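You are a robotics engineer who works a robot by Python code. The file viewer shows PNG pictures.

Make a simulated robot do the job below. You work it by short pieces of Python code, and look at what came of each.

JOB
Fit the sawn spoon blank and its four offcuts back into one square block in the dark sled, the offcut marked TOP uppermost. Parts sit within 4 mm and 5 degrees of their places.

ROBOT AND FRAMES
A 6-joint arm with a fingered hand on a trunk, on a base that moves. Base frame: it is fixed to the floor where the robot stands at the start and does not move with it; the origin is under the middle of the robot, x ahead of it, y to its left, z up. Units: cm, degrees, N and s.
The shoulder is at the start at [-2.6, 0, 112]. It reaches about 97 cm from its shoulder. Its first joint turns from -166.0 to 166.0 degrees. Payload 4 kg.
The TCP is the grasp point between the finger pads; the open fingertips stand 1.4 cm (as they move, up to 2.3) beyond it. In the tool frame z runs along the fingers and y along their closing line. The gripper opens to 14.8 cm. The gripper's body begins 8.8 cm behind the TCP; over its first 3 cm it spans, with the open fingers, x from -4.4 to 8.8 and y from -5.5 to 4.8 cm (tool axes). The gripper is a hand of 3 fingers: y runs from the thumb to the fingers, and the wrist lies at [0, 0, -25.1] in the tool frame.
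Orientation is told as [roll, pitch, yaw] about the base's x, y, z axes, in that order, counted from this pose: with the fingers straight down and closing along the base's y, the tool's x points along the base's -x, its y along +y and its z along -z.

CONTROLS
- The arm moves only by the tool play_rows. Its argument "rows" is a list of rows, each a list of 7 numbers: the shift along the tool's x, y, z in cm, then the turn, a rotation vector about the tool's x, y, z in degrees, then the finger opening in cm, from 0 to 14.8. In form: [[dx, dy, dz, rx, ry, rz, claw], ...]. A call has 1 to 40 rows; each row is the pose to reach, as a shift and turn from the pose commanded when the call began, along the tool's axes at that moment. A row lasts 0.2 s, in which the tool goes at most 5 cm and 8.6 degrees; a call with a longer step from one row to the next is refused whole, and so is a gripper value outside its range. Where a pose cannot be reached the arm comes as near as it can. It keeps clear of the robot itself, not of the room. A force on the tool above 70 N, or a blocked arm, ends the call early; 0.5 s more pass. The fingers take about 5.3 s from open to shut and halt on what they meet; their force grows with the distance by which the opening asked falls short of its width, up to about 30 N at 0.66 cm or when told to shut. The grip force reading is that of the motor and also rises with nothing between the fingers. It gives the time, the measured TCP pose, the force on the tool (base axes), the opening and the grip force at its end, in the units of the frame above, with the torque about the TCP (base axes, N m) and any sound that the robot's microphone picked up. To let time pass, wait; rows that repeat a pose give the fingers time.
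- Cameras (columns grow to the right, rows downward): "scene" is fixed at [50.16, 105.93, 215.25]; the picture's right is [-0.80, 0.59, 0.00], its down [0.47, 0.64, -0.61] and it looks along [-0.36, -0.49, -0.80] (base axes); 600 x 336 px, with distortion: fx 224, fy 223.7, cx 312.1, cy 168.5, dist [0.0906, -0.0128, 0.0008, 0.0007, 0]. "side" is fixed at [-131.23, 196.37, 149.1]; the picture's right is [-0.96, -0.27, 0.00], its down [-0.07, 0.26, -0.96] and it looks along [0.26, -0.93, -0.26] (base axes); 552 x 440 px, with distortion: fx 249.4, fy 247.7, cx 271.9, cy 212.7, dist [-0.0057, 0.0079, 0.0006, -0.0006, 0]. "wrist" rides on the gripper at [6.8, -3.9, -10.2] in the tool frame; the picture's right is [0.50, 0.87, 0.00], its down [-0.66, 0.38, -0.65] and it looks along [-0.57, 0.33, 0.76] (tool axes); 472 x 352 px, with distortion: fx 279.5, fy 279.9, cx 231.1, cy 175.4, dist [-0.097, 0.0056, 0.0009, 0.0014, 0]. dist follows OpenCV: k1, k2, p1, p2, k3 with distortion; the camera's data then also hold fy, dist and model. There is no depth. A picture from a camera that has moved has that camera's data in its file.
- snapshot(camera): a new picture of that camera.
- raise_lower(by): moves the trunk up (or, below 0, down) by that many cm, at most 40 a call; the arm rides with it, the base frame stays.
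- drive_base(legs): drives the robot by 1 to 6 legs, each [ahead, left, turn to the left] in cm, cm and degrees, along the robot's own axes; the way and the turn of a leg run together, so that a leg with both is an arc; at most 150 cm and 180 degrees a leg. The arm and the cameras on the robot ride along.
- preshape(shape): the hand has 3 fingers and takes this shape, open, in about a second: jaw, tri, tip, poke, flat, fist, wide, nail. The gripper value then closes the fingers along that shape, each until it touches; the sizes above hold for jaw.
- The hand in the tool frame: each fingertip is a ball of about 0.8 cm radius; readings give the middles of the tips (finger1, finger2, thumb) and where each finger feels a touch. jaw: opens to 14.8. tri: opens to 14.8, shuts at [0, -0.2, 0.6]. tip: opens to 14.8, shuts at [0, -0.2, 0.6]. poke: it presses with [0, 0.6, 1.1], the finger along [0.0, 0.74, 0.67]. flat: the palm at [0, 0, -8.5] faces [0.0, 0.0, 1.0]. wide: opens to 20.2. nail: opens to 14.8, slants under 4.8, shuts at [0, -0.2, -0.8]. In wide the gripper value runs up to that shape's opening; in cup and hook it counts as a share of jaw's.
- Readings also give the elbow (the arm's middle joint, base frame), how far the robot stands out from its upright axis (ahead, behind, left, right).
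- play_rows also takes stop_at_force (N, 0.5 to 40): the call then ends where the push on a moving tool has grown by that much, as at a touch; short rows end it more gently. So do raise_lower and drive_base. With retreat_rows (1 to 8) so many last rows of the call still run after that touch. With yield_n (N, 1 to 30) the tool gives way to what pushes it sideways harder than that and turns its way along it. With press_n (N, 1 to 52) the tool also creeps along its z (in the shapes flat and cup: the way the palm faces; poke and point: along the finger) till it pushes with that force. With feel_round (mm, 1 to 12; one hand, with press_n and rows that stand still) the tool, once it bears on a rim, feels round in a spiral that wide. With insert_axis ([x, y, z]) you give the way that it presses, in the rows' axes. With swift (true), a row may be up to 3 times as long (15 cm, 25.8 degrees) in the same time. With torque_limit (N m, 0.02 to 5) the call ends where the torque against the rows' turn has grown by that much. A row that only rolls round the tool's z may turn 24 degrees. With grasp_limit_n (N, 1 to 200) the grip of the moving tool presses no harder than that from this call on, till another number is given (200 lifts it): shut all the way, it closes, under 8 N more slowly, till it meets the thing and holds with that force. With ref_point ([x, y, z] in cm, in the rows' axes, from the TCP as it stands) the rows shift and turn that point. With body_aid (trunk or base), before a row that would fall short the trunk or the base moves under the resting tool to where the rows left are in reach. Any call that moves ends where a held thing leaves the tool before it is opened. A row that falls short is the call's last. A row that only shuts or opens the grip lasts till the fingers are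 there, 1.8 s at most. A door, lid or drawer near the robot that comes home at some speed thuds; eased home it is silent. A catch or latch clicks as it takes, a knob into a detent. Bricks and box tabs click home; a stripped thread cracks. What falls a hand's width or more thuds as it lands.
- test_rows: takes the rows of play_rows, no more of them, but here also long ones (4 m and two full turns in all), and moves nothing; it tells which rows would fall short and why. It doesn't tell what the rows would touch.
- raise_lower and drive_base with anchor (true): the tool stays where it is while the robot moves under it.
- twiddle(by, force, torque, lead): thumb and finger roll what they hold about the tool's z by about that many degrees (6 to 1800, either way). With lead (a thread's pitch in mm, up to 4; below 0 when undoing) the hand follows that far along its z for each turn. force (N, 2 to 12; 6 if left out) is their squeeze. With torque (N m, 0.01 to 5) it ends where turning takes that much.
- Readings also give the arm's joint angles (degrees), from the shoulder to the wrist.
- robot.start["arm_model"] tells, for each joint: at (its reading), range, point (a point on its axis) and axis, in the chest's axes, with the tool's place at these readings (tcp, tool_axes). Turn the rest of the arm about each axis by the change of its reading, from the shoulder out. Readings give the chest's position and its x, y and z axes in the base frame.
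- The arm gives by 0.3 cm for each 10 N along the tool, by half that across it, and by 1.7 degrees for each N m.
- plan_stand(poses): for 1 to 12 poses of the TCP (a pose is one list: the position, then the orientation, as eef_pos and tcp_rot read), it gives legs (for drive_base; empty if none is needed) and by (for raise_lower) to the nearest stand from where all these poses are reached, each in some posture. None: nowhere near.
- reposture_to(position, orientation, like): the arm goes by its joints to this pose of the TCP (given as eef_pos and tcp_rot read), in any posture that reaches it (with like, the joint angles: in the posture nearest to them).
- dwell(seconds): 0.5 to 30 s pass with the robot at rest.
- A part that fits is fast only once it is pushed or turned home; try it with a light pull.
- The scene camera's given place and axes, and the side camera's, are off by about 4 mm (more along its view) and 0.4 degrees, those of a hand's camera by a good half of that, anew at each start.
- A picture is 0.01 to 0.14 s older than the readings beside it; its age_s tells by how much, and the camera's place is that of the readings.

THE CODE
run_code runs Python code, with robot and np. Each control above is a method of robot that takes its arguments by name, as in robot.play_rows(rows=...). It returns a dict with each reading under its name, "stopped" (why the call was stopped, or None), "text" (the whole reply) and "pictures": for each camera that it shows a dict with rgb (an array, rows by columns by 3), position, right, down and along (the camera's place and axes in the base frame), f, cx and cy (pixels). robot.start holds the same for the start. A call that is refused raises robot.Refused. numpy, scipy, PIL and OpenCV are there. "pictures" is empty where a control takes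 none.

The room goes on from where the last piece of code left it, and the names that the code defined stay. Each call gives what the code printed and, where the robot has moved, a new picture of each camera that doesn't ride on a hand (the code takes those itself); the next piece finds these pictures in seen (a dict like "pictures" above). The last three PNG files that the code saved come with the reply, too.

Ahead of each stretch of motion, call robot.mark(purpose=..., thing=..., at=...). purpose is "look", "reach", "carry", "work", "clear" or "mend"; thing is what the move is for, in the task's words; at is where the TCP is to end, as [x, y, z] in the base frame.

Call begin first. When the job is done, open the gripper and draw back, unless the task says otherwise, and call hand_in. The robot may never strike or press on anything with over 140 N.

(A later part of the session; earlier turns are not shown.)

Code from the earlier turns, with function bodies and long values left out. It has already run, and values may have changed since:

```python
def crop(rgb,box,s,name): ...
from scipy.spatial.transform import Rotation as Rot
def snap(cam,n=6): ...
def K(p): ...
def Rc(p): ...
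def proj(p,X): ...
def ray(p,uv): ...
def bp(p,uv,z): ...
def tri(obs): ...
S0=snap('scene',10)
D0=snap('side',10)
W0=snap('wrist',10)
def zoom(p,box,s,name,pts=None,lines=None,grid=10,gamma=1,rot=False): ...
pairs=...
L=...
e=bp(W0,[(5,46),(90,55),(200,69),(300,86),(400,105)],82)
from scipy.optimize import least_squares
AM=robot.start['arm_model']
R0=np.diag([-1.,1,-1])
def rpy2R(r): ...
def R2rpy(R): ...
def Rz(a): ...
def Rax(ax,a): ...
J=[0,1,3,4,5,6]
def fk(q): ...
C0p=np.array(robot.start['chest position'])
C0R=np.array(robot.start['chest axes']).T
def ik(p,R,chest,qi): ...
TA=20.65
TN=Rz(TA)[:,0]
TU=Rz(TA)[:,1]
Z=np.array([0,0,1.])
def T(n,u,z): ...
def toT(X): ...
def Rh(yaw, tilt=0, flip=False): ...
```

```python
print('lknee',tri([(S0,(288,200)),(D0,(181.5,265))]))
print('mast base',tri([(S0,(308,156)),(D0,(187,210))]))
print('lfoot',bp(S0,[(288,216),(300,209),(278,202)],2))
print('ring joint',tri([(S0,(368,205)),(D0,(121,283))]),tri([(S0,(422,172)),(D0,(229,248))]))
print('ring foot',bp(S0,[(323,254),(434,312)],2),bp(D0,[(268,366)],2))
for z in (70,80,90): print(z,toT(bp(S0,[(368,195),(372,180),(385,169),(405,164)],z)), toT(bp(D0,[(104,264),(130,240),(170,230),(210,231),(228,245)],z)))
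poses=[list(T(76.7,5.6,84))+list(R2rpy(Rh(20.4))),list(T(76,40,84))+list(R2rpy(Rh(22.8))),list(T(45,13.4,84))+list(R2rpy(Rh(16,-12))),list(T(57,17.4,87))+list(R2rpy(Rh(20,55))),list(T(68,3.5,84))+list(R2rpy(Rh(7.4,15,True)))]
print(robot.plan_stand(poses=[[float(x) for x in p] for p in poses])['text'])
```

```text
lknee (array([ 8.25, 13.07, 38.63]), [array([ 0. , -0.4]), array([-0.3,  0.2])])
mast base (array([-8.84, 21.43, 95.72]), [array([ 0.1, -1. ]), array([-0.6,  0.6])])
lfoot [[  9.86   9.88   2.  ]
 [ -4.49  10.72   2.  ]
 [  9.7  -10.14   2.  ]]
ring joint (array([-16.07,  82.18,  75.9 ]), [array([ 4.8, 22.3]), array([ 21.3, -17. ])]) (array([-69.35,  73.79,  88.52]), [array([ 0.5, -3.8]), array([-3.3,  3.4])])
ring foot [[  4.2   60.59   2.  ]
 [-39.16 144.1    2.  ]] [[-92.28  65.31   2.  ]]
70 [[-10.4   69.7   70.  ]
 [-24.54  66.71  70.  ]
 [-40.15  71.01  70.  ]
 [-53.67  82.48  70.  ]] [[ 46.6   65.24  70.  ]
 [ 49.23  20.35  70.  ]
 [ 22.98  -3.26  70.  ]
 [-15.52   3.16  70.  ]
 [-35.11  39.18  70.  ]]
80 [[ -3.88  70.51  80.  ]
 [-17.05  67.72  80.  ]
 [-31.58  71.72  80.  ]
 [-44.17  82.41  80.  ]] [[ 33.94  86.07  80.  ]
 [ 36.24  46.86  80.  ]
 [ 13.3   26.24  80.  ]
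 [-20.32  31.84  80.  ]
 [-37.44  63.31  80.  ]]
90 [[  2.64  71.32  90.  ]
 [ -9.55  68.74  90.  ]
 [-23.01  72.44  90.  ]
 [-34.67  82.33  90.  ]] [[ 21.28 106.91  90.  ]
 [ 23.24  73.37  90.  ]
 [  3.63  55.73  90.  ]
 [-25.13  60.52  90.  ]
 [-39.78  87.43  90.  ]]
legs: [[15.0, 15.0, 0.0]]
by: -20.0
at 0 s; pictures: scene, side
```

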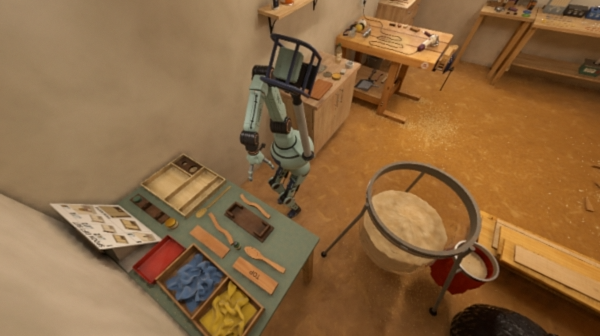

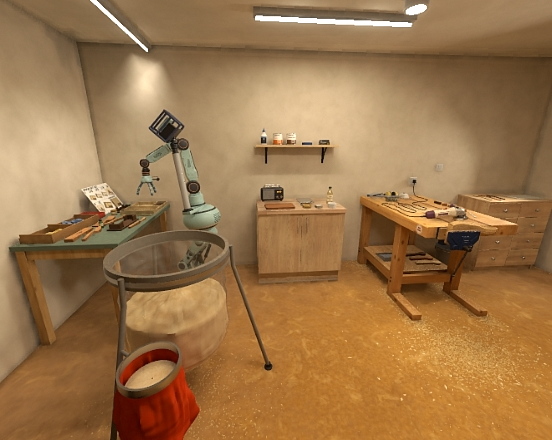

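```python
robot.mark(purpose='reach',thing='bottom offcut',at=[31.7,58.2,109])
r=robot.drive_base(legs=[[5.1,36.1,0]]);print(r['text'])
W1=snap('wrist',10);print({k:v for k,v in W1.items() if k!='rgb'})
zoom(W1,(0,0,472,352),3,'c.png',grid=20)
LOG=[(robot.start,W0),(r,W1)]
```

```text
t: 7.7
eef_pos: [31.18, 55.49, 109.04]
tcp_rot: [-0.1, 0.0, 0.2]
contact_force: [0.3, 0.3, -0.2]
ft_torque: [0.0, 0.0, -0.01]
grip_width: 14.8
gripper_force: 0.2
shape: jaw
fingertips: [[7.07, 4.08, 0.62], [-7.08, 4.15, 0.61], [0.04, -8.23, 0.56]]
joint angles: [-40.6, -3.9, 0.0, 119.8, -6.0, 58.3, -46.5]
elbow: [8.2, 34.21, 149.16]
trunk travel left (down, up): [-27.0, 4.7]
robot x, y, heading: [4.61, 33.69, 0.1]
stands out: [34.8, 28.2, 37.6, 26.0]
chest position: [-0.91, 33.28, 112.39]
chest axes: [[0.9905, 0.003, -0.1376], [-0.003, 1.0, 0.0], [0.1376, 0.0004, 0.9905]]
stops so far: 1
stopped in leg 1: the robot was blocked (the scanner: something stands in the base's way); the commanded pose is now the measured one
{'position': array([ 24.34,  51.66, 119.38]), 'right': array([-0.5 ,  0.86, -0.  ]), 'down': array([0.65, 0.38, 0.65]), 'along': array([ 0.56,  0.33, -0.76]), 'f': 279.5, 'cx': 231.1, 'cy': 175.4, 'fy': 279.9, 'dist': array([-0.1 ,  0.01,  0.  ,  0.  ,  0.  ]), 'model': 'radial', 'age_s': 0.015, 'sd': np.float64(4.200013803609631)}
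at 8 s; pictures: scene, side, c.png
```

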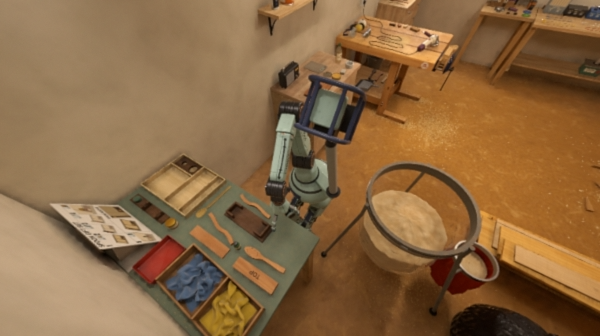

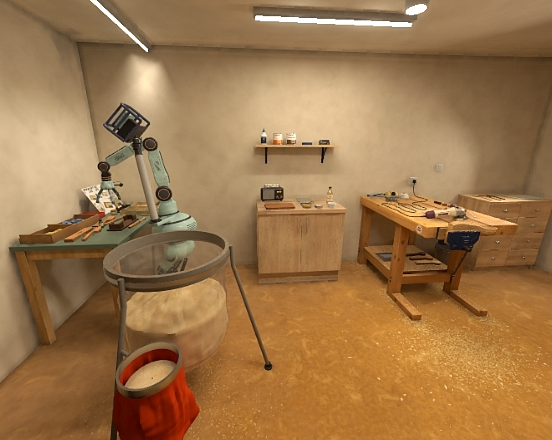

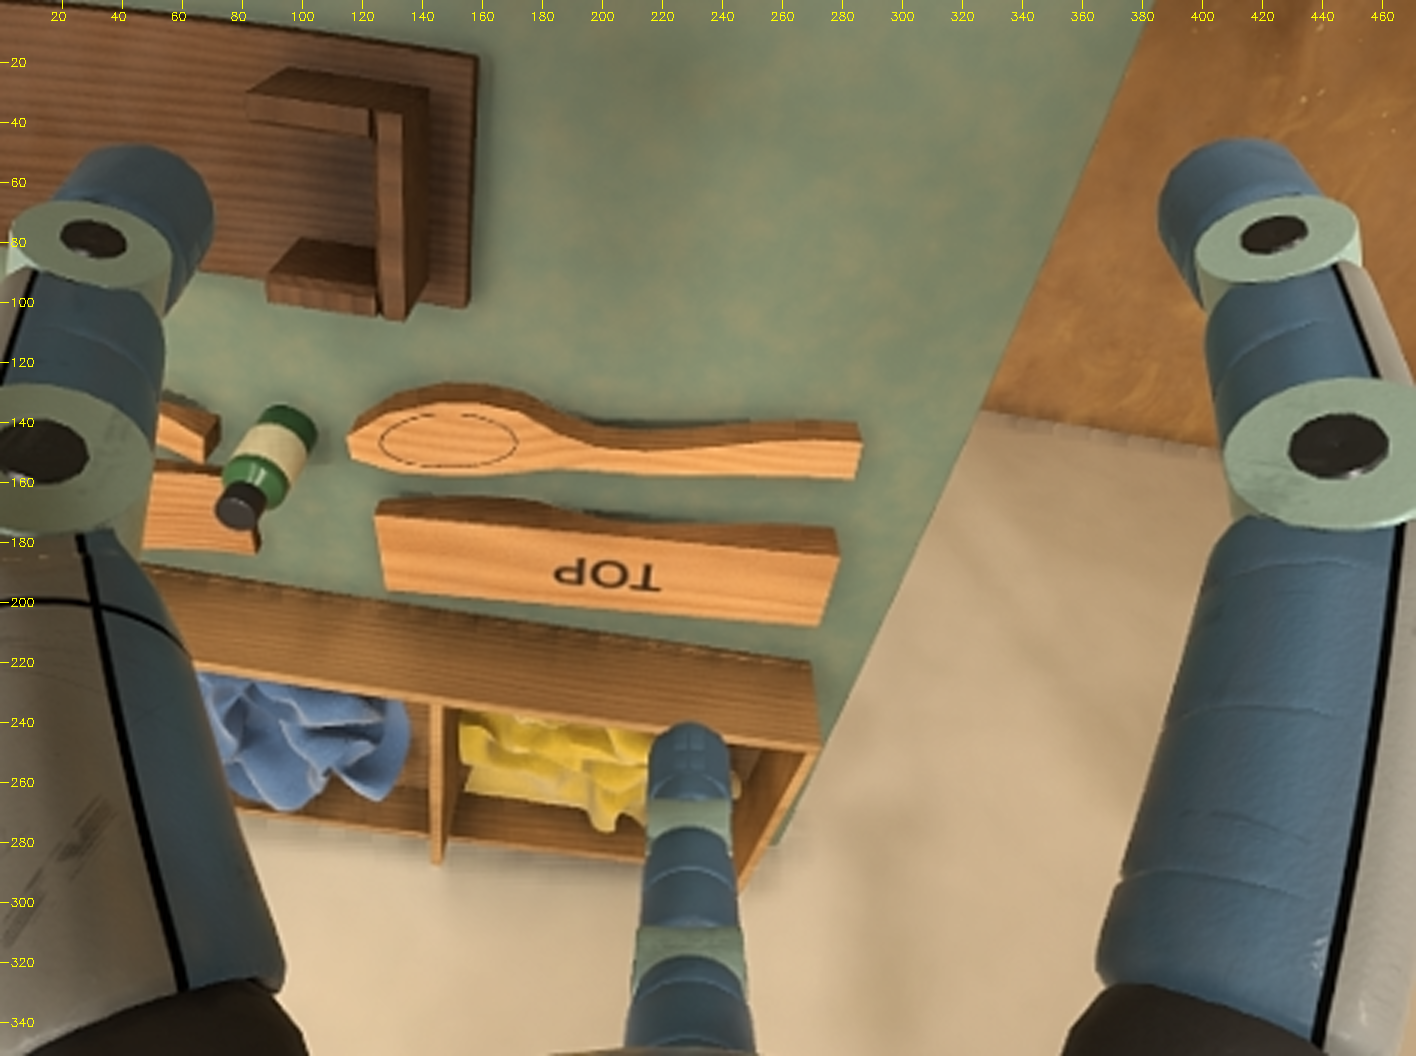

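```python
def chest(r): return (np.array(r['chest position']),np.array(r['chest axes']).T)
for name,p,R,j6 in [('bot',T(76.7,5.6,84),Rh(20.4),0),('bot up',T(76.7,5.6,96),Rh(20.4),0),('TOP',T(76,40,84),Rh(22.8),0),('A',T(45,13.4,84),Rh(16,-15),0),('B',T(68,3.5,84),Rh(7.4,15,True),160),('Bup',T(68,3.5,94),Rh(7.4,0,True),160),('pl',T(57,17.4,87),Rh(20,55),0),('plA',T(53,17.4,87),Rh(20,65),0)]:
    print('  ',name,*ik(p,R,chest(r),[10,40,80,0,60,j6]))
zoom(W1,(45,5,175,195),7,'a.png');zoom(W1,(105,115,300,230),7,'b.png')
```

```text
bot [  1.01  59.08  53.13   0.15  59.89 -21.31] 4.508017320463294e-14
   bot up [  1.04  50.19  50.59   0.14  71.32 -21.3 ] 3.84061736243105e-14
   TOP [-29.28  51.89  70.73  -5.01  50.58   9.6 ] 6.084683137198749e-09
   A [ 12.96  23.1  143.18 -50.87 -11.45  22.87] 3.698309861235413e-13
   B [  4.63  58.35  56.3   -2.55  72.18 169.2 ] 6.403862965854316e-09
   Bup [  6.03  38.58  77.15   0.99  56.41 166.25] 3.185060097769699e-14
   pl [ -8.65  62.5   60.33 -10.2  103.77  -7.99] 3.1623647377580936e-13
   plA [ -8.23  64.23  64.13 -11.65 108.19  -7.64] 2.7278498997898898e-11
at 8 s; pictures: a.png, b.png
```

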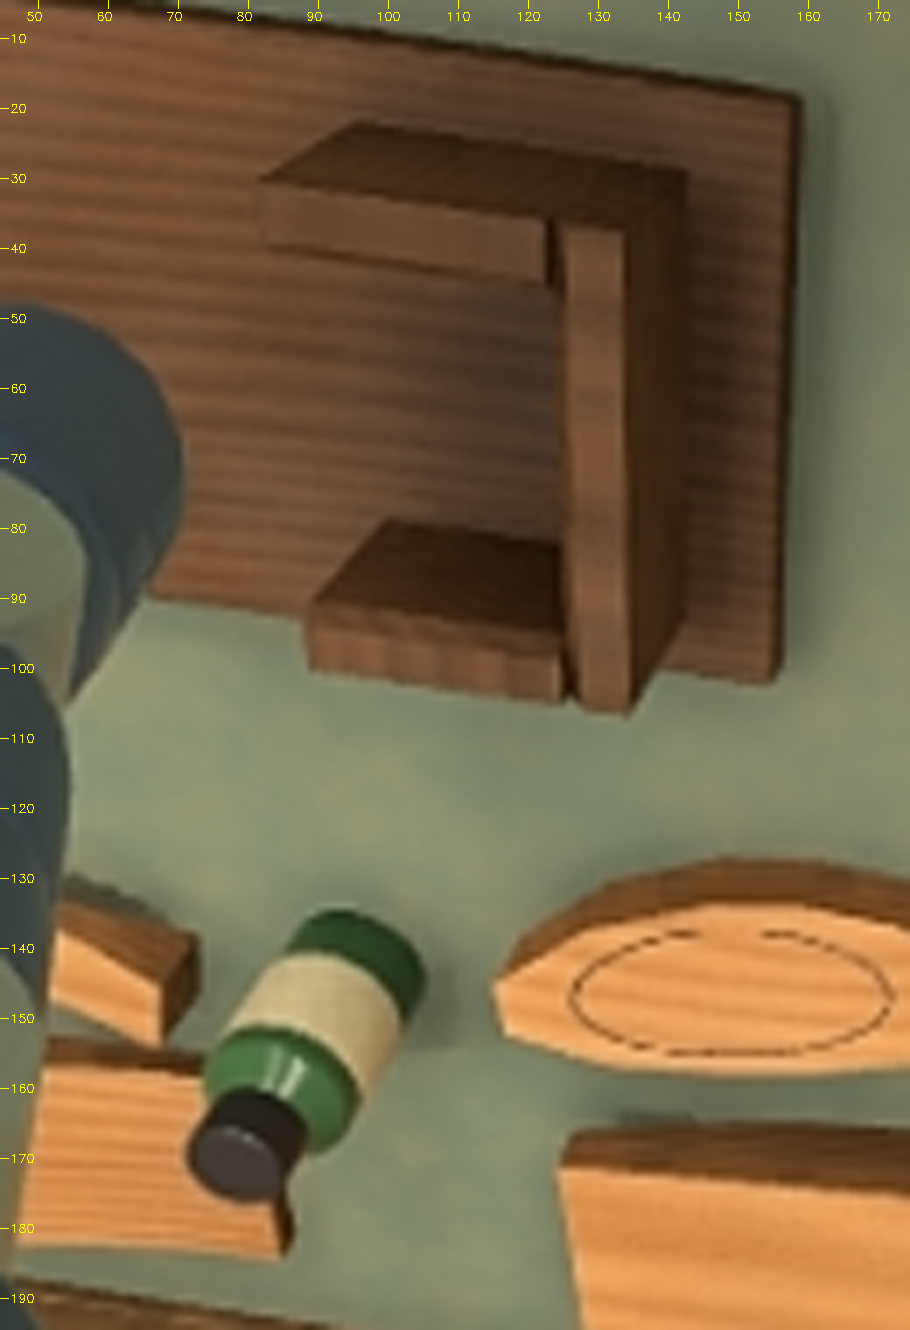

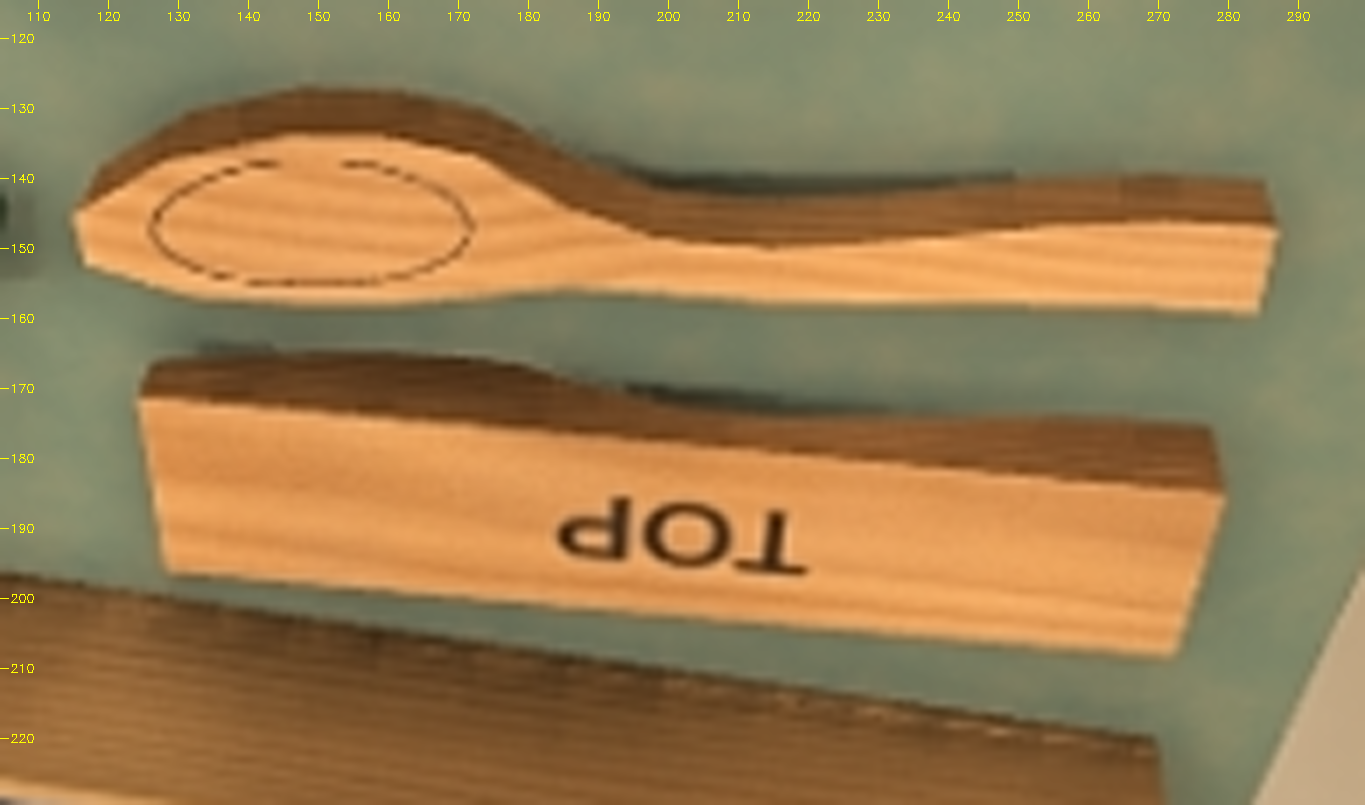

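```python
pairs={'sled nr top':((340.3,158.5),(157.5,19.5)),'sled nr bot':((338.5,154.7),(159.3,17.8)),
'wall nr top':((335.3,180),(134,37.3)),'wall nr bot':((328.3,164),(142.5,29)),'wall fr top':((315,216),(134.5,106.8)),
'swall n tip top':((299.5,175),(81.3,30)),'swall n tip bot':((295,159),(96,22)),'swall f tip top':((284,212),(89,100)),'swall f tip bot in':((282,190.5),(100,79)),
'TOP nl':((274,245.5),(124.2,171.2)),'TOP nr':((384,251.3),(279.5,185.2)),'TOP fr':((374.3,265.3),(272.5,208.4)),'TOP fl':((268.3,260.5),(128,196.4)),
'TOP nr bot':((381.5,243),(277.6,175.5)),
'B rn':((236,229.5),(67.3,146)),'B rf':((233,235.3),(67.8,154.2)),'B rn bot':((235.5,222),(72.7,138)),
'sp tip n':((277.5,232),(115,144.8)),'box r bot':((364,270),(269.7,220.3)),'box r top':((371,294.5),(273,249))}
for k,(a,b) in pairs.items():
    X,e=tri([(W0,a),(W1,b)]);print(k,X,toT(X),e)
from scipy.spatial.transform import Slerp
from scipy.interpolate import PchipInterpolator
from scipy.ndimage import gaussian_filter1d
CAMp=np.array([6.8,-3.9,-10.2])
print(Rc(W0)@rpy2R(robot.start['tcp_rot']),Rc(W1)@rpy2R(r['tcp_rot']))
with np.printoptions(precision=4): print(Rc(W0),Rc(W1))
```

```text
sled nr top [34.6  47.52 83.43] [49.14 32.26 83.43] [array([ 0.2, -0.2]), array([-0.2,  0.4])]
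sled nr bot [34.6  47.52 82.4 ] [49.14 32.27 82.4 ] [array([ 0.2, -0.2]), array([-0.2,  0.3])]
wall nr top [36.32 46.42 87.65] [50.36 30.62 87.65] [array([ 0.2, -0.3]), array([-0.3,  0.5])]
wall nr bot [36.37 46.36 83.72] [50.38 30.56 83.72] [array([ 0.1, -0.2]), array([-0.2,  0.3])]
wall fr top [44.26 49.2  87.76] [58.77 30.43 87.76] [array([ 0.1, -0.2]), array([-0.2,  0.3])]
swall n tip top [38.33 40.94 87.62] [50.3  24.79 87.62] [array([ 0.3, -0.4]), array([-0.4,  0.6])]
swall n tip bot [38.35 40.99 83.58] [50.34 24.84 83.58] [array([ 0.4, -0.5]), array([-0.4,  0.7])]
swall f tip top [46.08 43.8  87.84] [58.56 24.73 87.84] [array([ 0. , -0.1]), array([-0.1,  0.1])]
swall f tip bot in [45.14 43.39 83.64] [57.55 24.68 83.64] [array([ 0.1, -0.1]), array([-0.1,  0.2])]
TOP nl [58.35 51.06 84.63] [72.61 27.2  84.63] [array([ 0., -0.]), array([-0. ,  0.1])]
TOP nr [48.55 75.36 84.04] [72.   53.4  84.04] [array([ 0.3, -0.4]), array([-0.3,  0.5])]
TOP fr [53.42 77.38 84.54] [77.28 53.57 84.54] [array([ 0., -0.]), array([-0.,  0.])]
TOP fl [63.67 53.32 84.7 ] [78.38 27.44 84.7 ] [array([-0. ,  0.1]), array([ 0.1, -0.1])]
TOP nr bot [48.03 74.87 82.25] [71.35 53.12 82.25] [array([ 0.2, -0.3]), array([-0.3,  0.4])]
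B rn [58.11 41.51 84.33] [69.01 18.35 84.33] [array([-0.1,  0.2]), array([ 0.2, -0.3])]
B rf [59.8  41.85 84.41] [70.72 18.07 84.41] [array([ 0.1, -0.2]), array([-0.1,  0.2])]
B rn bot [58.07 41.45 82.32] [68.96 18.31 82.32] [array([ 0.1, -0.2]), array([-0.2,  0.3])]
sp tip n [53.47 48.33 85.26] [67.08 26.37 85.26] [array([ 0.3, -0.5]), array([-0.4,  0.6])]
box r bot [58.63 80.77 82.14] [83.35 54.91 82.14] [array([-0.,  0.]), array([ 0., -0.])]
box r top [59.52 81.41 88.38] [84.4  55.19 88.38] [array([ 0. , -0.1]), array([-0. ,  0.1])]
[[ 0.5   0.87 -0.  ]
 [-0.66  0.38 -0.66]
 [-0.57  0.33  0.76]] [[ 0.5   0.87 -0.  ]
 [-0.66  0.38 -0.65]
 [-0.57  0.33  0.76]]
[[-0.5007  0.8656 -0.0003]
 [ 0.6543  0.3787  0.6545]
 [ 0.5667  0.3275 -0.756 ]] [[-0.5031  0.8642 -0.0002]
 [ 0.6542  0.381   0.6534]
 [ 0.5647  0.3286 -0.7571]]
at 8 s; pictures: none, as the robot has not moved
```

```python
def camrel():
    Rs=[Rc(w)@rpy2R(r['tcp_rot']) for r,w in LOG]
    ps=[rpy2R(r['tcp_rot']).T@(w['position']-np.array(r['eef_pos'])) for r,w in LOG]
    return np.array(ps),Rot.from_matrix(Rs)
a_=np.radians(40.8)
CR=np.array([[.5,np.sqrt(3)/2,0],[-np.cos(a_)*np.sqrt(3)/2,np.cos(a_)*.5,-np.sin(a_)],[-np.sin(a_)*np.sqrt(3)/2,np.sin(a_)*.5,np.cos(a_)]])
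def toolpose(w):
    R=Rc(w).T@CR; return w['position']-R@CAMp,R
CMD=list(toolpose(W1))+[14.8]
def mkrows(way,v=3.0,w=7.0,gv=0.55,ease=True,hold=0,blend=1.5):
    # way: list of (p,R,grip); smooth timing through the way points
    ps=[CMD[0]]+[np.array(x[0],float) for x in way];Rs=[CMD[1]]+[x[1] for x in way];gs=[CMD[2]]+[x[2] for x in way]
    d=[0]
    for i in range(1,len(ps)):
        vi=way[i-1][3] if len(way[i-1])>3 else v
        d.append(d[-1]+max(np.linalg.norm(ps[i]-ps[i-1])/vi,np.degrees(Rot.from_matrix(Rs[i]@Rs[i-1].T).magnitude())/w,abs(gs[i]-gs[i-1])/gv,1e-3))
    D=d[-1];n=max(1,int(np.ceil(D+(2 if ease and D>1 else 0))))
    sp=np.ones(n)
    if ease and n>=4: sp[0]=sp[-1]=.33;sp[1]=sp[-2]=.67
    s=np.cumsum(sp);s=np.minimum(s/s[-1]*D,D)
    P=np.array([np.interp(s,d,np.array(ps)[:,k]) for k in range(3)]).T
    if len(way)>1 and blend and n>4:
        Q=np.vstack([ps[0],P]);Q[1:-1]=.25*Q[:-2]+.5*Q[1:-1]+.25*Q[2:];P=Q[1:]
    RR=Slerp(d,Rot.from_matrix(Rs))(s).as_matrix();G=np.interp(s,d,gs)
    seq=list(zip(P,RR,G));seq+=[seq[-1]]*hold
    return seq
def torows(seq):
    p0,R_=CMD[0],CMD[1]
    return [[float(x) for x in np.r_[R_.T@(p-p0),np.degrees(Rot.from_matrix(R_.T@R).as_rotvec()),np.clip(g,0,14.8)]] for p,R,g in seq]
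def brief(r):
    out=f"t {r['t']} T{toT(r['eef_pos'])} rot {r['tcp_rot']} F {r['contact_force']} M {r['ft_torque']} w {r['grip_width']} gf {r['gripper_force']}\n tips {r['fingertips']} q {r['joint angles']} stopped {r['stopped']}"
    known=('t:','eef_pos','tcp_rot','contact_force','ft_torque','grip_width','gripper_force','shape','fingertips','joint angles','elbow','trunk travel','robot x','stands out','chest')
    print(out,'\n ',[l for l in r['text'].split('\n') if not l.startswith(known)])
def play(seq,**kw):
    global last
    for i in range(0,len(seq),40):
        part=seq[i:i+40]
        last=robot.play_rows(rows=torows(part),**kw)
        if last['stopped'] or kw.get('press_n'):
            w=robot.snapshot(camera='wrist')['pictures']['wrist'];CMD[0],CMD[1]=toolpose(w);CMD[2]=part[-1][2];break
        CMD[0],CMD[1],CMD[2]=part[-1]
    brief(last);return last
def look(n=10):
    w=snap('wrist',n);w['r']=last;LOG.append((last,w));p,R=toolpose(w)
    print('cam-based tcp',toT(p),'minus cmd',toT(p-CMD[0]),'rot err',toT(np.degrees(Rot.from_matrix(R@CMD[1].T).as_rotvec())));return w
def mark(purpose,thing,p): robot.mark(purpose=purpose,thing=thing,at=[float(x) for x in p])
mark('reach','bottom offcut',T(77.5,6,85))
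seq=mkrows([(T(56,29,103),Rh(20.4),14.8)],w=8)
print(len(seq),robot.test_rows(rows=torows(seq))['text'])
play(seq);W2=look();zoom(W2,(0,0,472,352),3,'c.png',grid=20)
```

```text
11 every row is in reach
fingertips at the last pose, as now bent (base frame): [[43.6, 54.9, 102.3], [48.5, 41.5, 102.3], [34.5, 43.9, 102.3]]
t 10.3 T[ 55.97  28.83 102.83] rot [-0.1, -0.1, -69.7] F [-0.1, 0.6, 0.6] M [0.02, 0.01, 0.01] w 14.8 gf 0.1
 tips [[7.07, 4.08, 0.62], [-7.08, 4.15, 0.61], [0.04, -8.23, 0.56]] q [-19.7, 7.7, 0.0, 114.5, -3.6, 50.4, 1.7] stopped None 
  ["joints allow a turn about the tool's z of: [170.0, -170.0]", 'stops so far: 1']
cam-based tcp [ 56.02  29.02 102.98] minus cmd [ 0.02  0.02 -0.02] rot err [-0.14  0.07 -0.04]
at 10 s; pictures: scene, side, c.png
```

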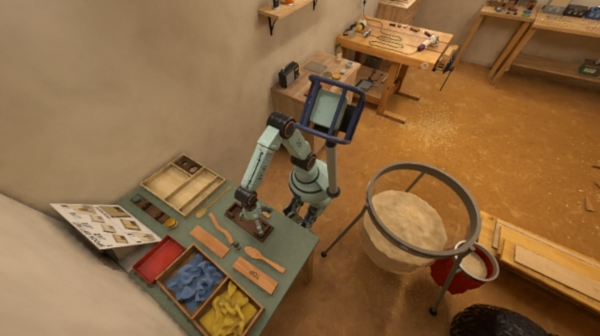

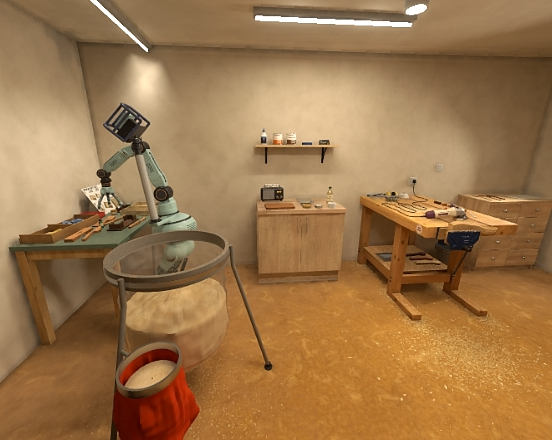

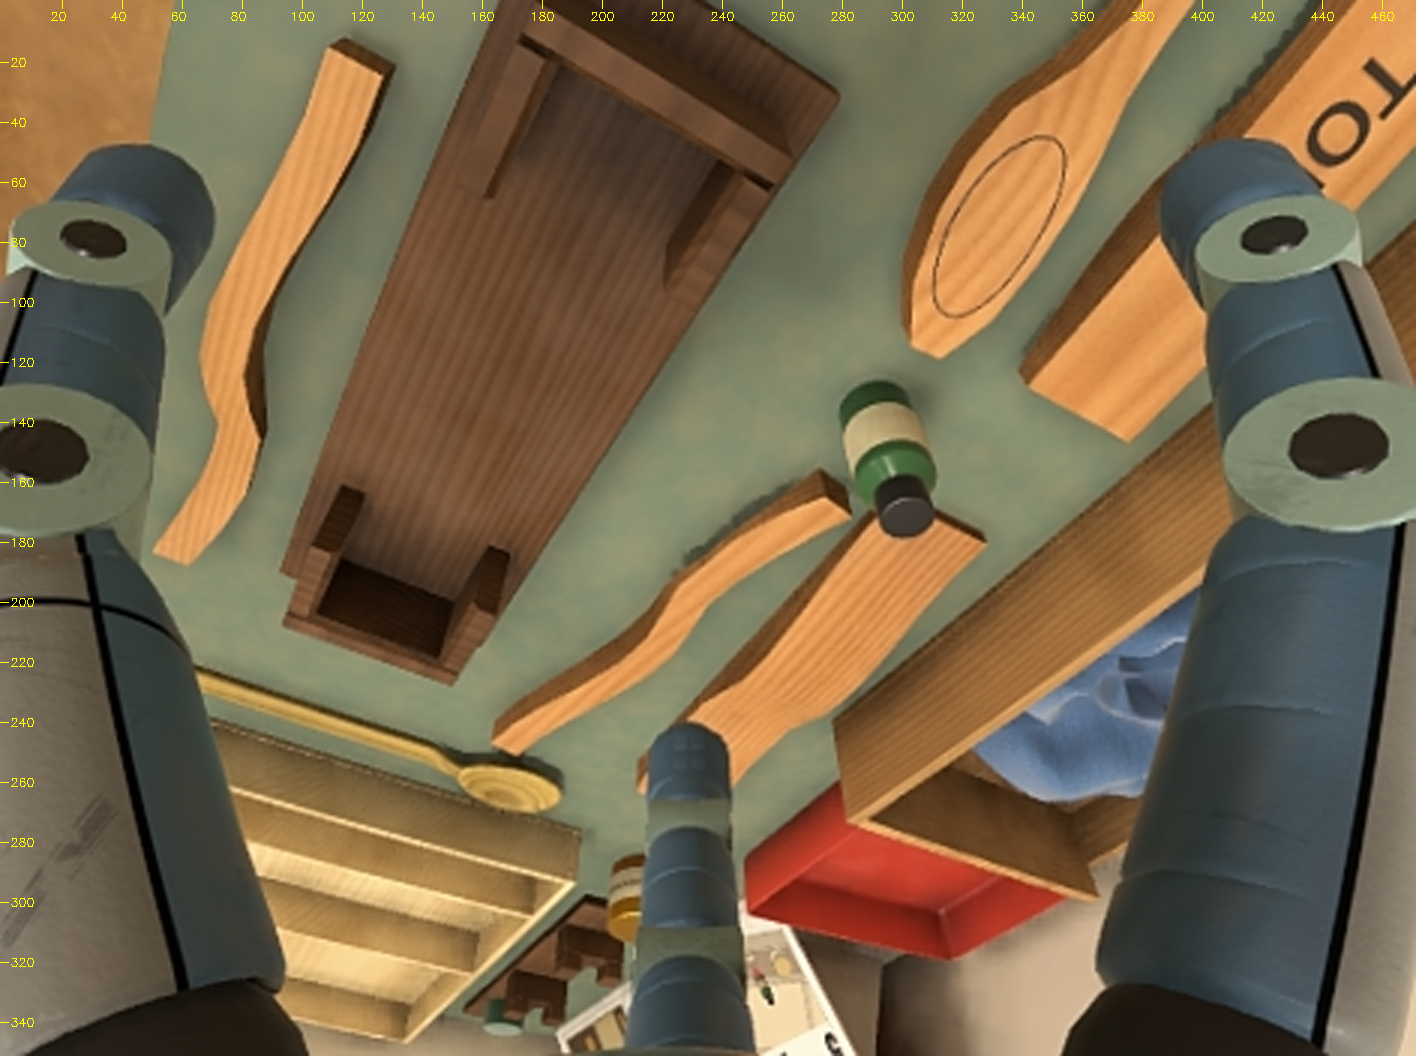

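```python
zoom(W2,(100,0,290,110),7,'a.png',gamma=.7);zoom(W2,(40,130,190,260),8,'b.png',gamma=.7);zoom(W2,(200,100,390,280),7,'c.png')
```

```text
at 10 s; pictures: a.png, b.png, c.png
```

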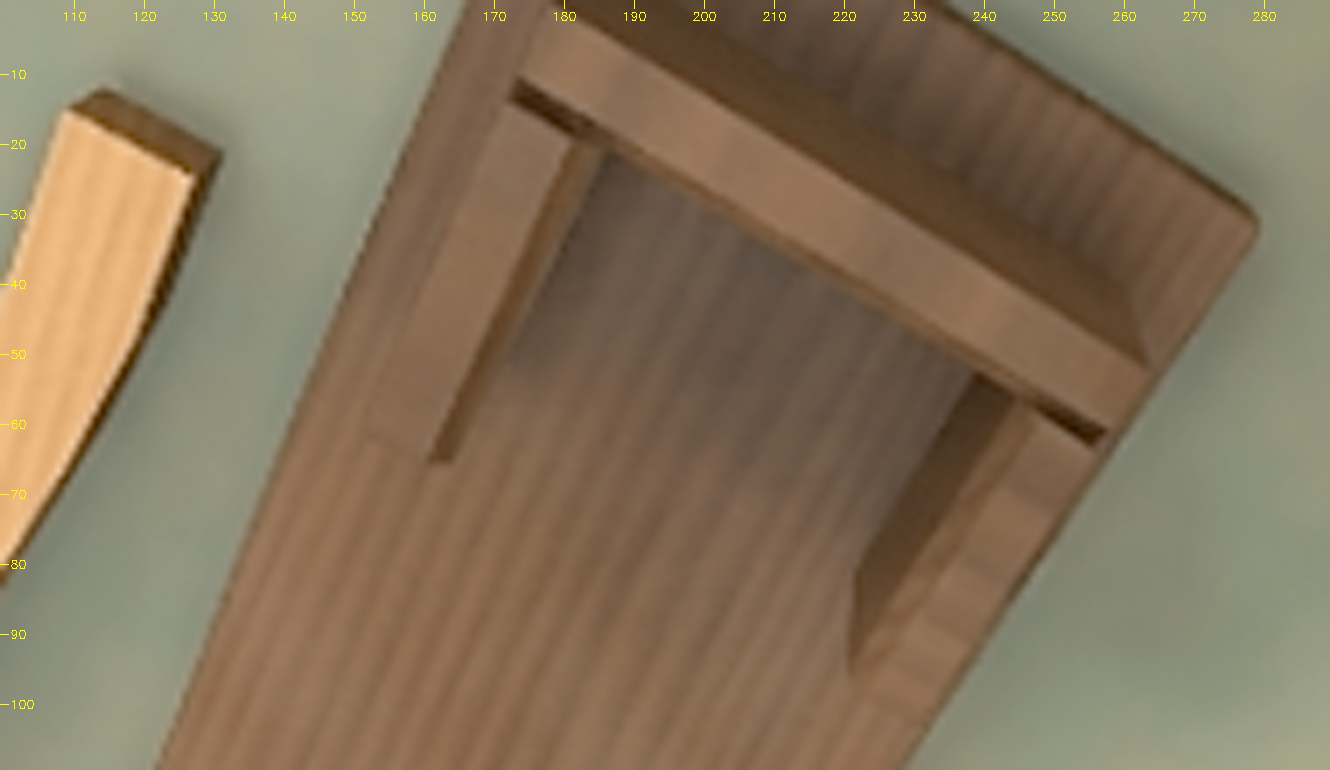

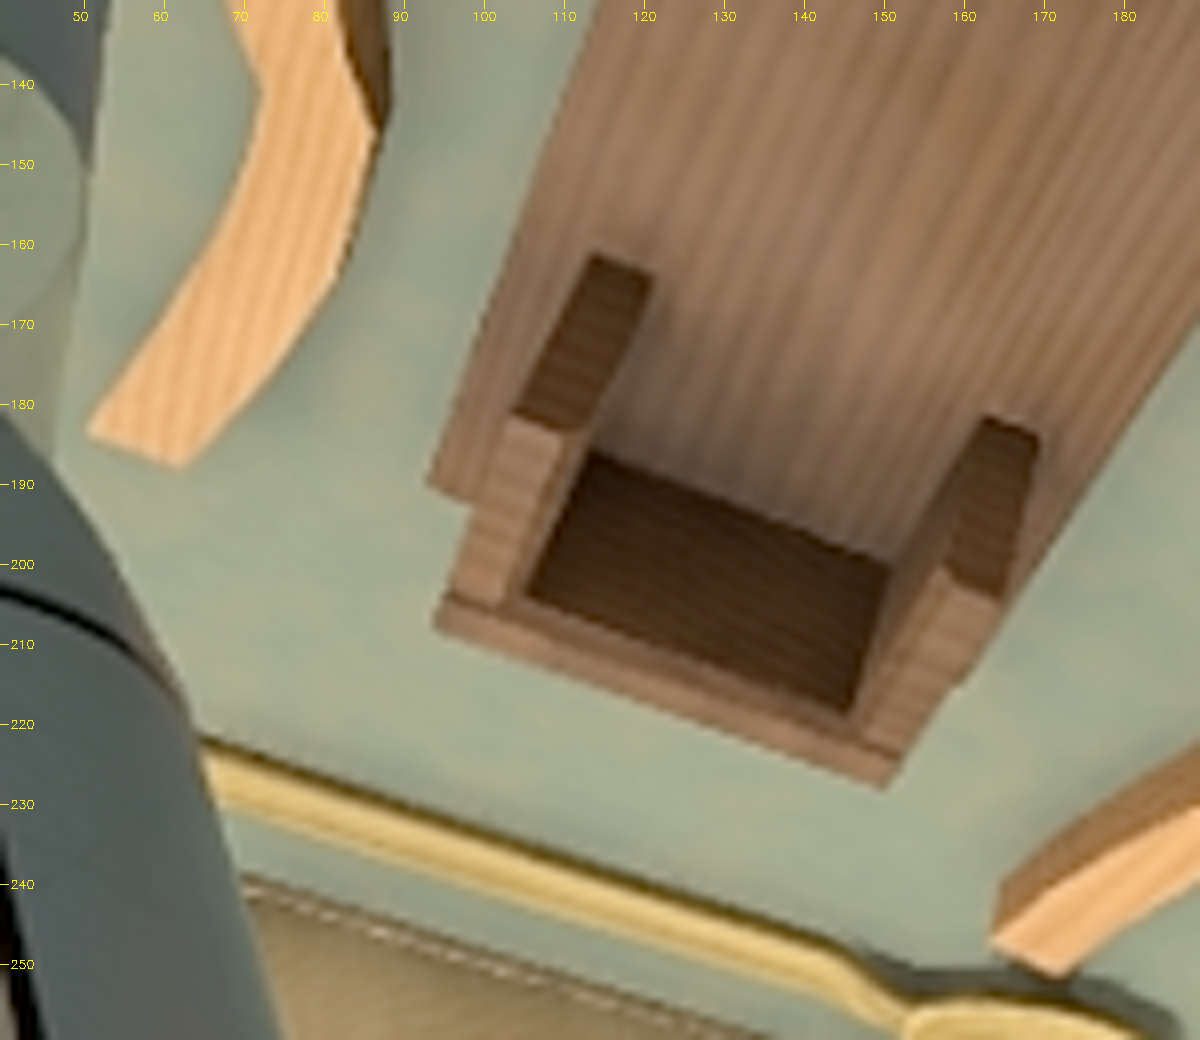

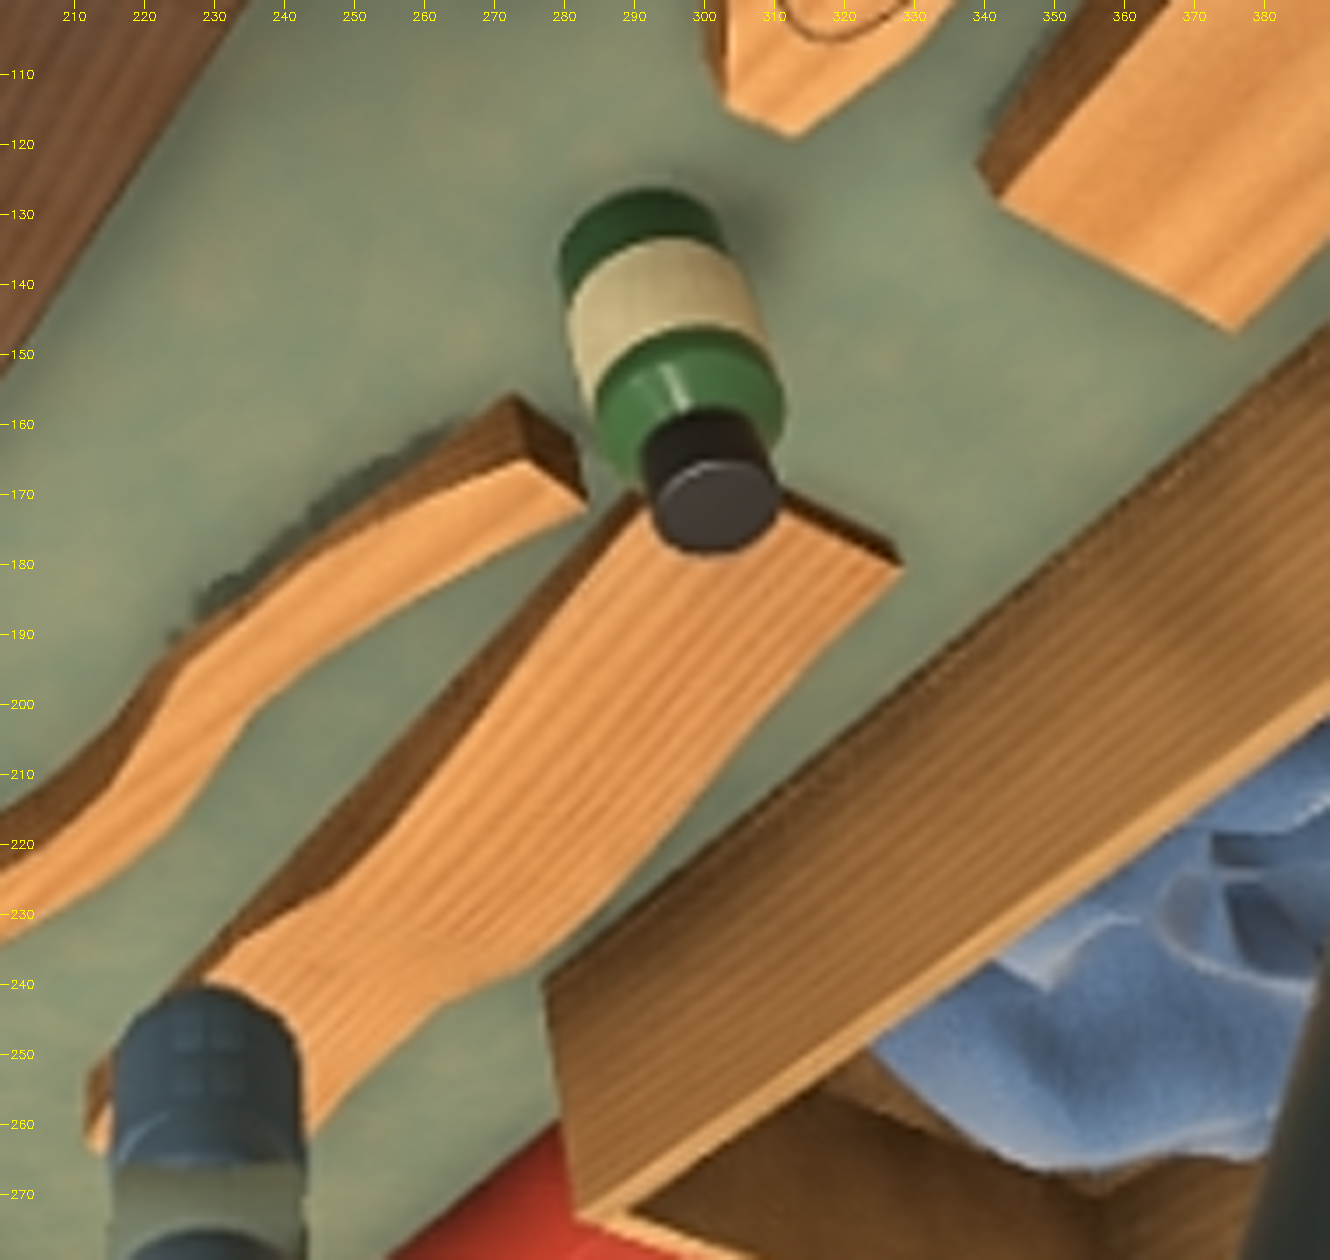

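```python
def corr(w,he):
    q=dict(w);R=Rc(w);q['position']=w['position']+R.T@he[:3];R2=Rot.from_rotvec(np.radians(he[3:6])).as_matrix()@R
    q['right'],q['down'],q['along']=R2;return q
def fproj(p,X):
    c=(np.atleast_2d(X)-p['position'])@np.array([p['right'],p['down'],p['along']]).T
    x=c[:,0]/c[:,2];y=c[:,1]/c[:,2];r2=x*x+y*y;k1,k2,p1,p2,k3=p['dist'];g=1+k1*r2+k2*r2*r2
    return np.c_[p['f']*(x*g+2*p1*x*y+p2*(r2+2*x*x))+p['cx'],p['fy']*(y*g+p1*(r2+2*y*y)+2*p2*x*y)+p['cy']]
V=[W0,W1,W2]
so=[(0,'-Ba,-Bl,zb',141.5,128.5),(0,'-Ba,-Bl,zt',142.8,124.8),(0,'-Ba,Bl,zb',340.3,158.5),(0,'-Ba,Bl,zt',338.5,154.7),(0,'Ba,-Bl,zb',142.5,181.3),(0,'-Oa,-Ol,zw',146,153),(0,'-Oa,-Ol,zb',152.3,137.3),(0,'Oa,-Ol,zw',146.7,195),(0,'-Oa,-Tl,zb',189.5,143),(0,'-Oa,-Tl,zw',186.8,158.7),(0,'Oa,-Tl,zw',182.3,199.4),(0,'Ia,-Tl,zb',186.3,177.2),(0,'Ia,-Il,zb',159,174),(0,'-Oa,Ol,zw',335.3,180),(0,'-Oa,Ol,zb',328.3,164),(0,'Oa,Ol,zw',315,216),(0,'-Oa,Tl,zw',299.5,175),(0,'-Oa,Tl,zb',295,159),(0,'Oa,Tl,zw',284,212),(0,'Ia,Tl,zb',282,190.5),(0,'Ia,Il,zb',306.3,193.5),
(1,'-Ba,Bl,zb',157.5,19.5),(1,'-Ba,Bl,zt',159.3,17.8),(1,'-Oa,Ol,zw',134,37.3),(1,'-Oa,Ol,zb',142.5,29),(1,'Oa,Ol,zw',134.5,106.8),(1,'-Oa,Tl,zw',81.3,30),(1,'-Oa,Tl,zb',96,22),(1,'Oa,Tl,zw',89,100),(1,'Ia,Tl,zb',100,79),(1,'Ba,Bl,zb',154.7,102.3),
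(2,'Ba,Bl,zb',279.5,32),(2,'Oa,Ol,zw',264,52),(2,'Ia,Tl,zb',221.5,81),(2,'-Ba,-Bl,zb',92.7,189.8),(2,'-Oa,-Ol,zw',93.3,208),(2,'Oa,-Ol,zw',150,228.2),(2,'-Oa,-Tl,zb',113.5,161),(2,'-Ia,-Tl,zb',121.2,163.8),(2,'Ia,-Tl,zb',162.5,181.2),(2,'Oa,-Tl,zb',169.5,184.2),(2,'-Ia,-Il,zb',113.5,185.7),(2,'Ia,-Il,zb',150.8,200.5),(2,'-Oa,-Tl,zw',103.3,181),(2,'Oa,-Tl,zw',164.3,204.5)]
fp={'TOP nl':{0:(274,245.5),1:(124.2,171.2),2:(342,128.3)},'TOP fl':{0:(268.3,260.5),1:(128,196.4),2:(375.5,147)},'TOP nr':{0:(384,251.3),1:(279.5,185.2)},'TOP fr':{0:(374.3,265.3),1:(272.5,208.4)},
'B rn':{0:(236,229.5),1:(67.3,146),2:(274.5,165)},'B rf':{0:(233,235.3),1:(67.8,154.2),2:(283.5,172)},'B rn bot':{0:(235.5,222),1:(72.7,138),2:(273,155.5)},'B ln':{0:(103.3,193.5),2:(163.2,247)},'B lf':{0:(102.5,200),2:(171.7,251.7)},
'A ln':{0:(131.7,93),2:(50.2,183.7)},'A lf':{0:(132.2,105.3),2:(62.3,188.2)},'A rn':{0:(311.3,129.7),2:(108.5,14.7)},'A rf':{0:(307,141.3),2:(127,24.7)},'A rn bot':{0:(309,125),2:(114,11.8)},
'sp tip n':{0:(277.5,232),1:(115,144.8),2:(303,114.7)},'sp tip f':{1:(116.7,152.3),2:(312.7,119.3)},
'bot fr':{1:(85,184.3),2:(328.7,180.7)},'bot nl':{0:(110.3,228),2:(211.7,262.7)},'bot nl bot':{0:(113.5,219.7),2:(212,252.5)},
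'box l bot':{0:(160.3,248),2:(277,240)},'box l top':{0:(155,276),2:(281.7,273.5)},'box r bot':{0:(364,270),1:(269.7,220.3)},'box r top':{0:(371,294.5),1:(273,249)},'bottle':{0:(256,254.2),1:(78.7,170.5),2:(302,171.8)}}
names='n0 u0 yaw zt zb zw Ba Bl Oa Ol Ia Il Tl'.split()
x0=np.r_[np.zeros(6),[54.5,16,20.2,82.3,83.5,87.6,5.4,16.2,4.2,14.5,3.1,13.4,8.8],np.concatenate([tri([(V[i],uv) for i,uv in o.items()])[0] for o in fp.values()])]
def res(x):
    C=[corr(w,x[:6]) for w in V];d=dict(zip(names,x[6:19]));out=[x[:3]/.25*.3,x[3:6]/.25*.3]
    for i,e,a,b in so: out.append(fproj(C[i],T(d['n0'],d['u0'],0)+Rz(d['yaw'])@np.array(eval(e,{},d)))[0]-(a,b))
    for k,o in enumerate(fp.values()):
        for i,uv in o.items(): out.append(fproj(C[i],x[19+3*k:22+3*k])[0]-uv)
    return np.concatenate(out)
s=least_squares(res,x0,loss='soft_l1',f_scale=.5);x=s.x;sd=np.sqrt(np.diag(np.linalg.inv(s.jac.T@s.jac)))*.3
print('rms',s.fun.std(),'he',x[:6],sd[:6]);print({k:(round(float(a),2),round(float(b),2)) for k,a,b in zip(names,x[6:19],sd[6:19])})
for k,nm in enumerate(fp): print(nm,toT(x[19+3*k:22+3*k]))
HE=x[:6].copy();SL=dict(zip(names,x[6:19]));FP={nm:x[19+3*k:22+3*k] for k,nm in enumerate(fp)}
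```

```text
rms 0.2623187196652805 he [ 0.09 -0.01 -0.01 -0.08 -0.45  0.02] [0.04 0.17 0.19 0.07 0.06 0.03]
{'n0': (54.2, 0.01), 'u0': (16.64, 0.02), 'yaw': (19.77, 0.04), 'zt': (82.49, 0.26), 'zb': (83.61, 0.25), 'zw': (87.73, 0.25), 'Ba': (5.45, 0.02), 'Bl': (15.93, 0.02), 'Oa': (4.17, 0.01), 'Ol': (14.29, 0.01), 'Ia': (3.05, 0.02), 'Il': (13.15, 0.04), 'Tl': (8.53, 0.01)}
TOP nl [72.42 27.71 84.64]
TOP fl [78.11 27.97 84.74]
TOP nr [71.51 53.75 84.31]
TOP fr [76.74 53.93 84.83]
B rn [68.87 18.86 84.32]
B rf [70.56 18.57 84.4 ]
B rn bot [68.9  18.83 82.2 ]
B ln [62.82 -6.44 84.18]
B lf [64.6  -6.83 84.24]
A ln [42.59 -0.18 84.29]
A lf [44.41 -0.17 84.31]
A rn [44.49 25.84 83.74]
A rf [46.46 25.84 83.92]
A rn bot [44.53 25.85 82.27]
sp tip n [66.9  26.88 85.21]
sp tip f [68.27 26.99 85.16]
bot fr [78.5  19.53 82.77]
bot nl [72.51 -6.27 84.38]
bot nl bot [72.46 -6.26 82.18]
box l bot [80.89  3.46 82.25]
box l top [80.74  3.57 89.24]
box r bot [82.76 55.29 82.44]
box r top [83.77 55.52 88.66]
bottle [69.12 22.67 89.42]
at 10 s; pictures: none, as the robot has not moved
```

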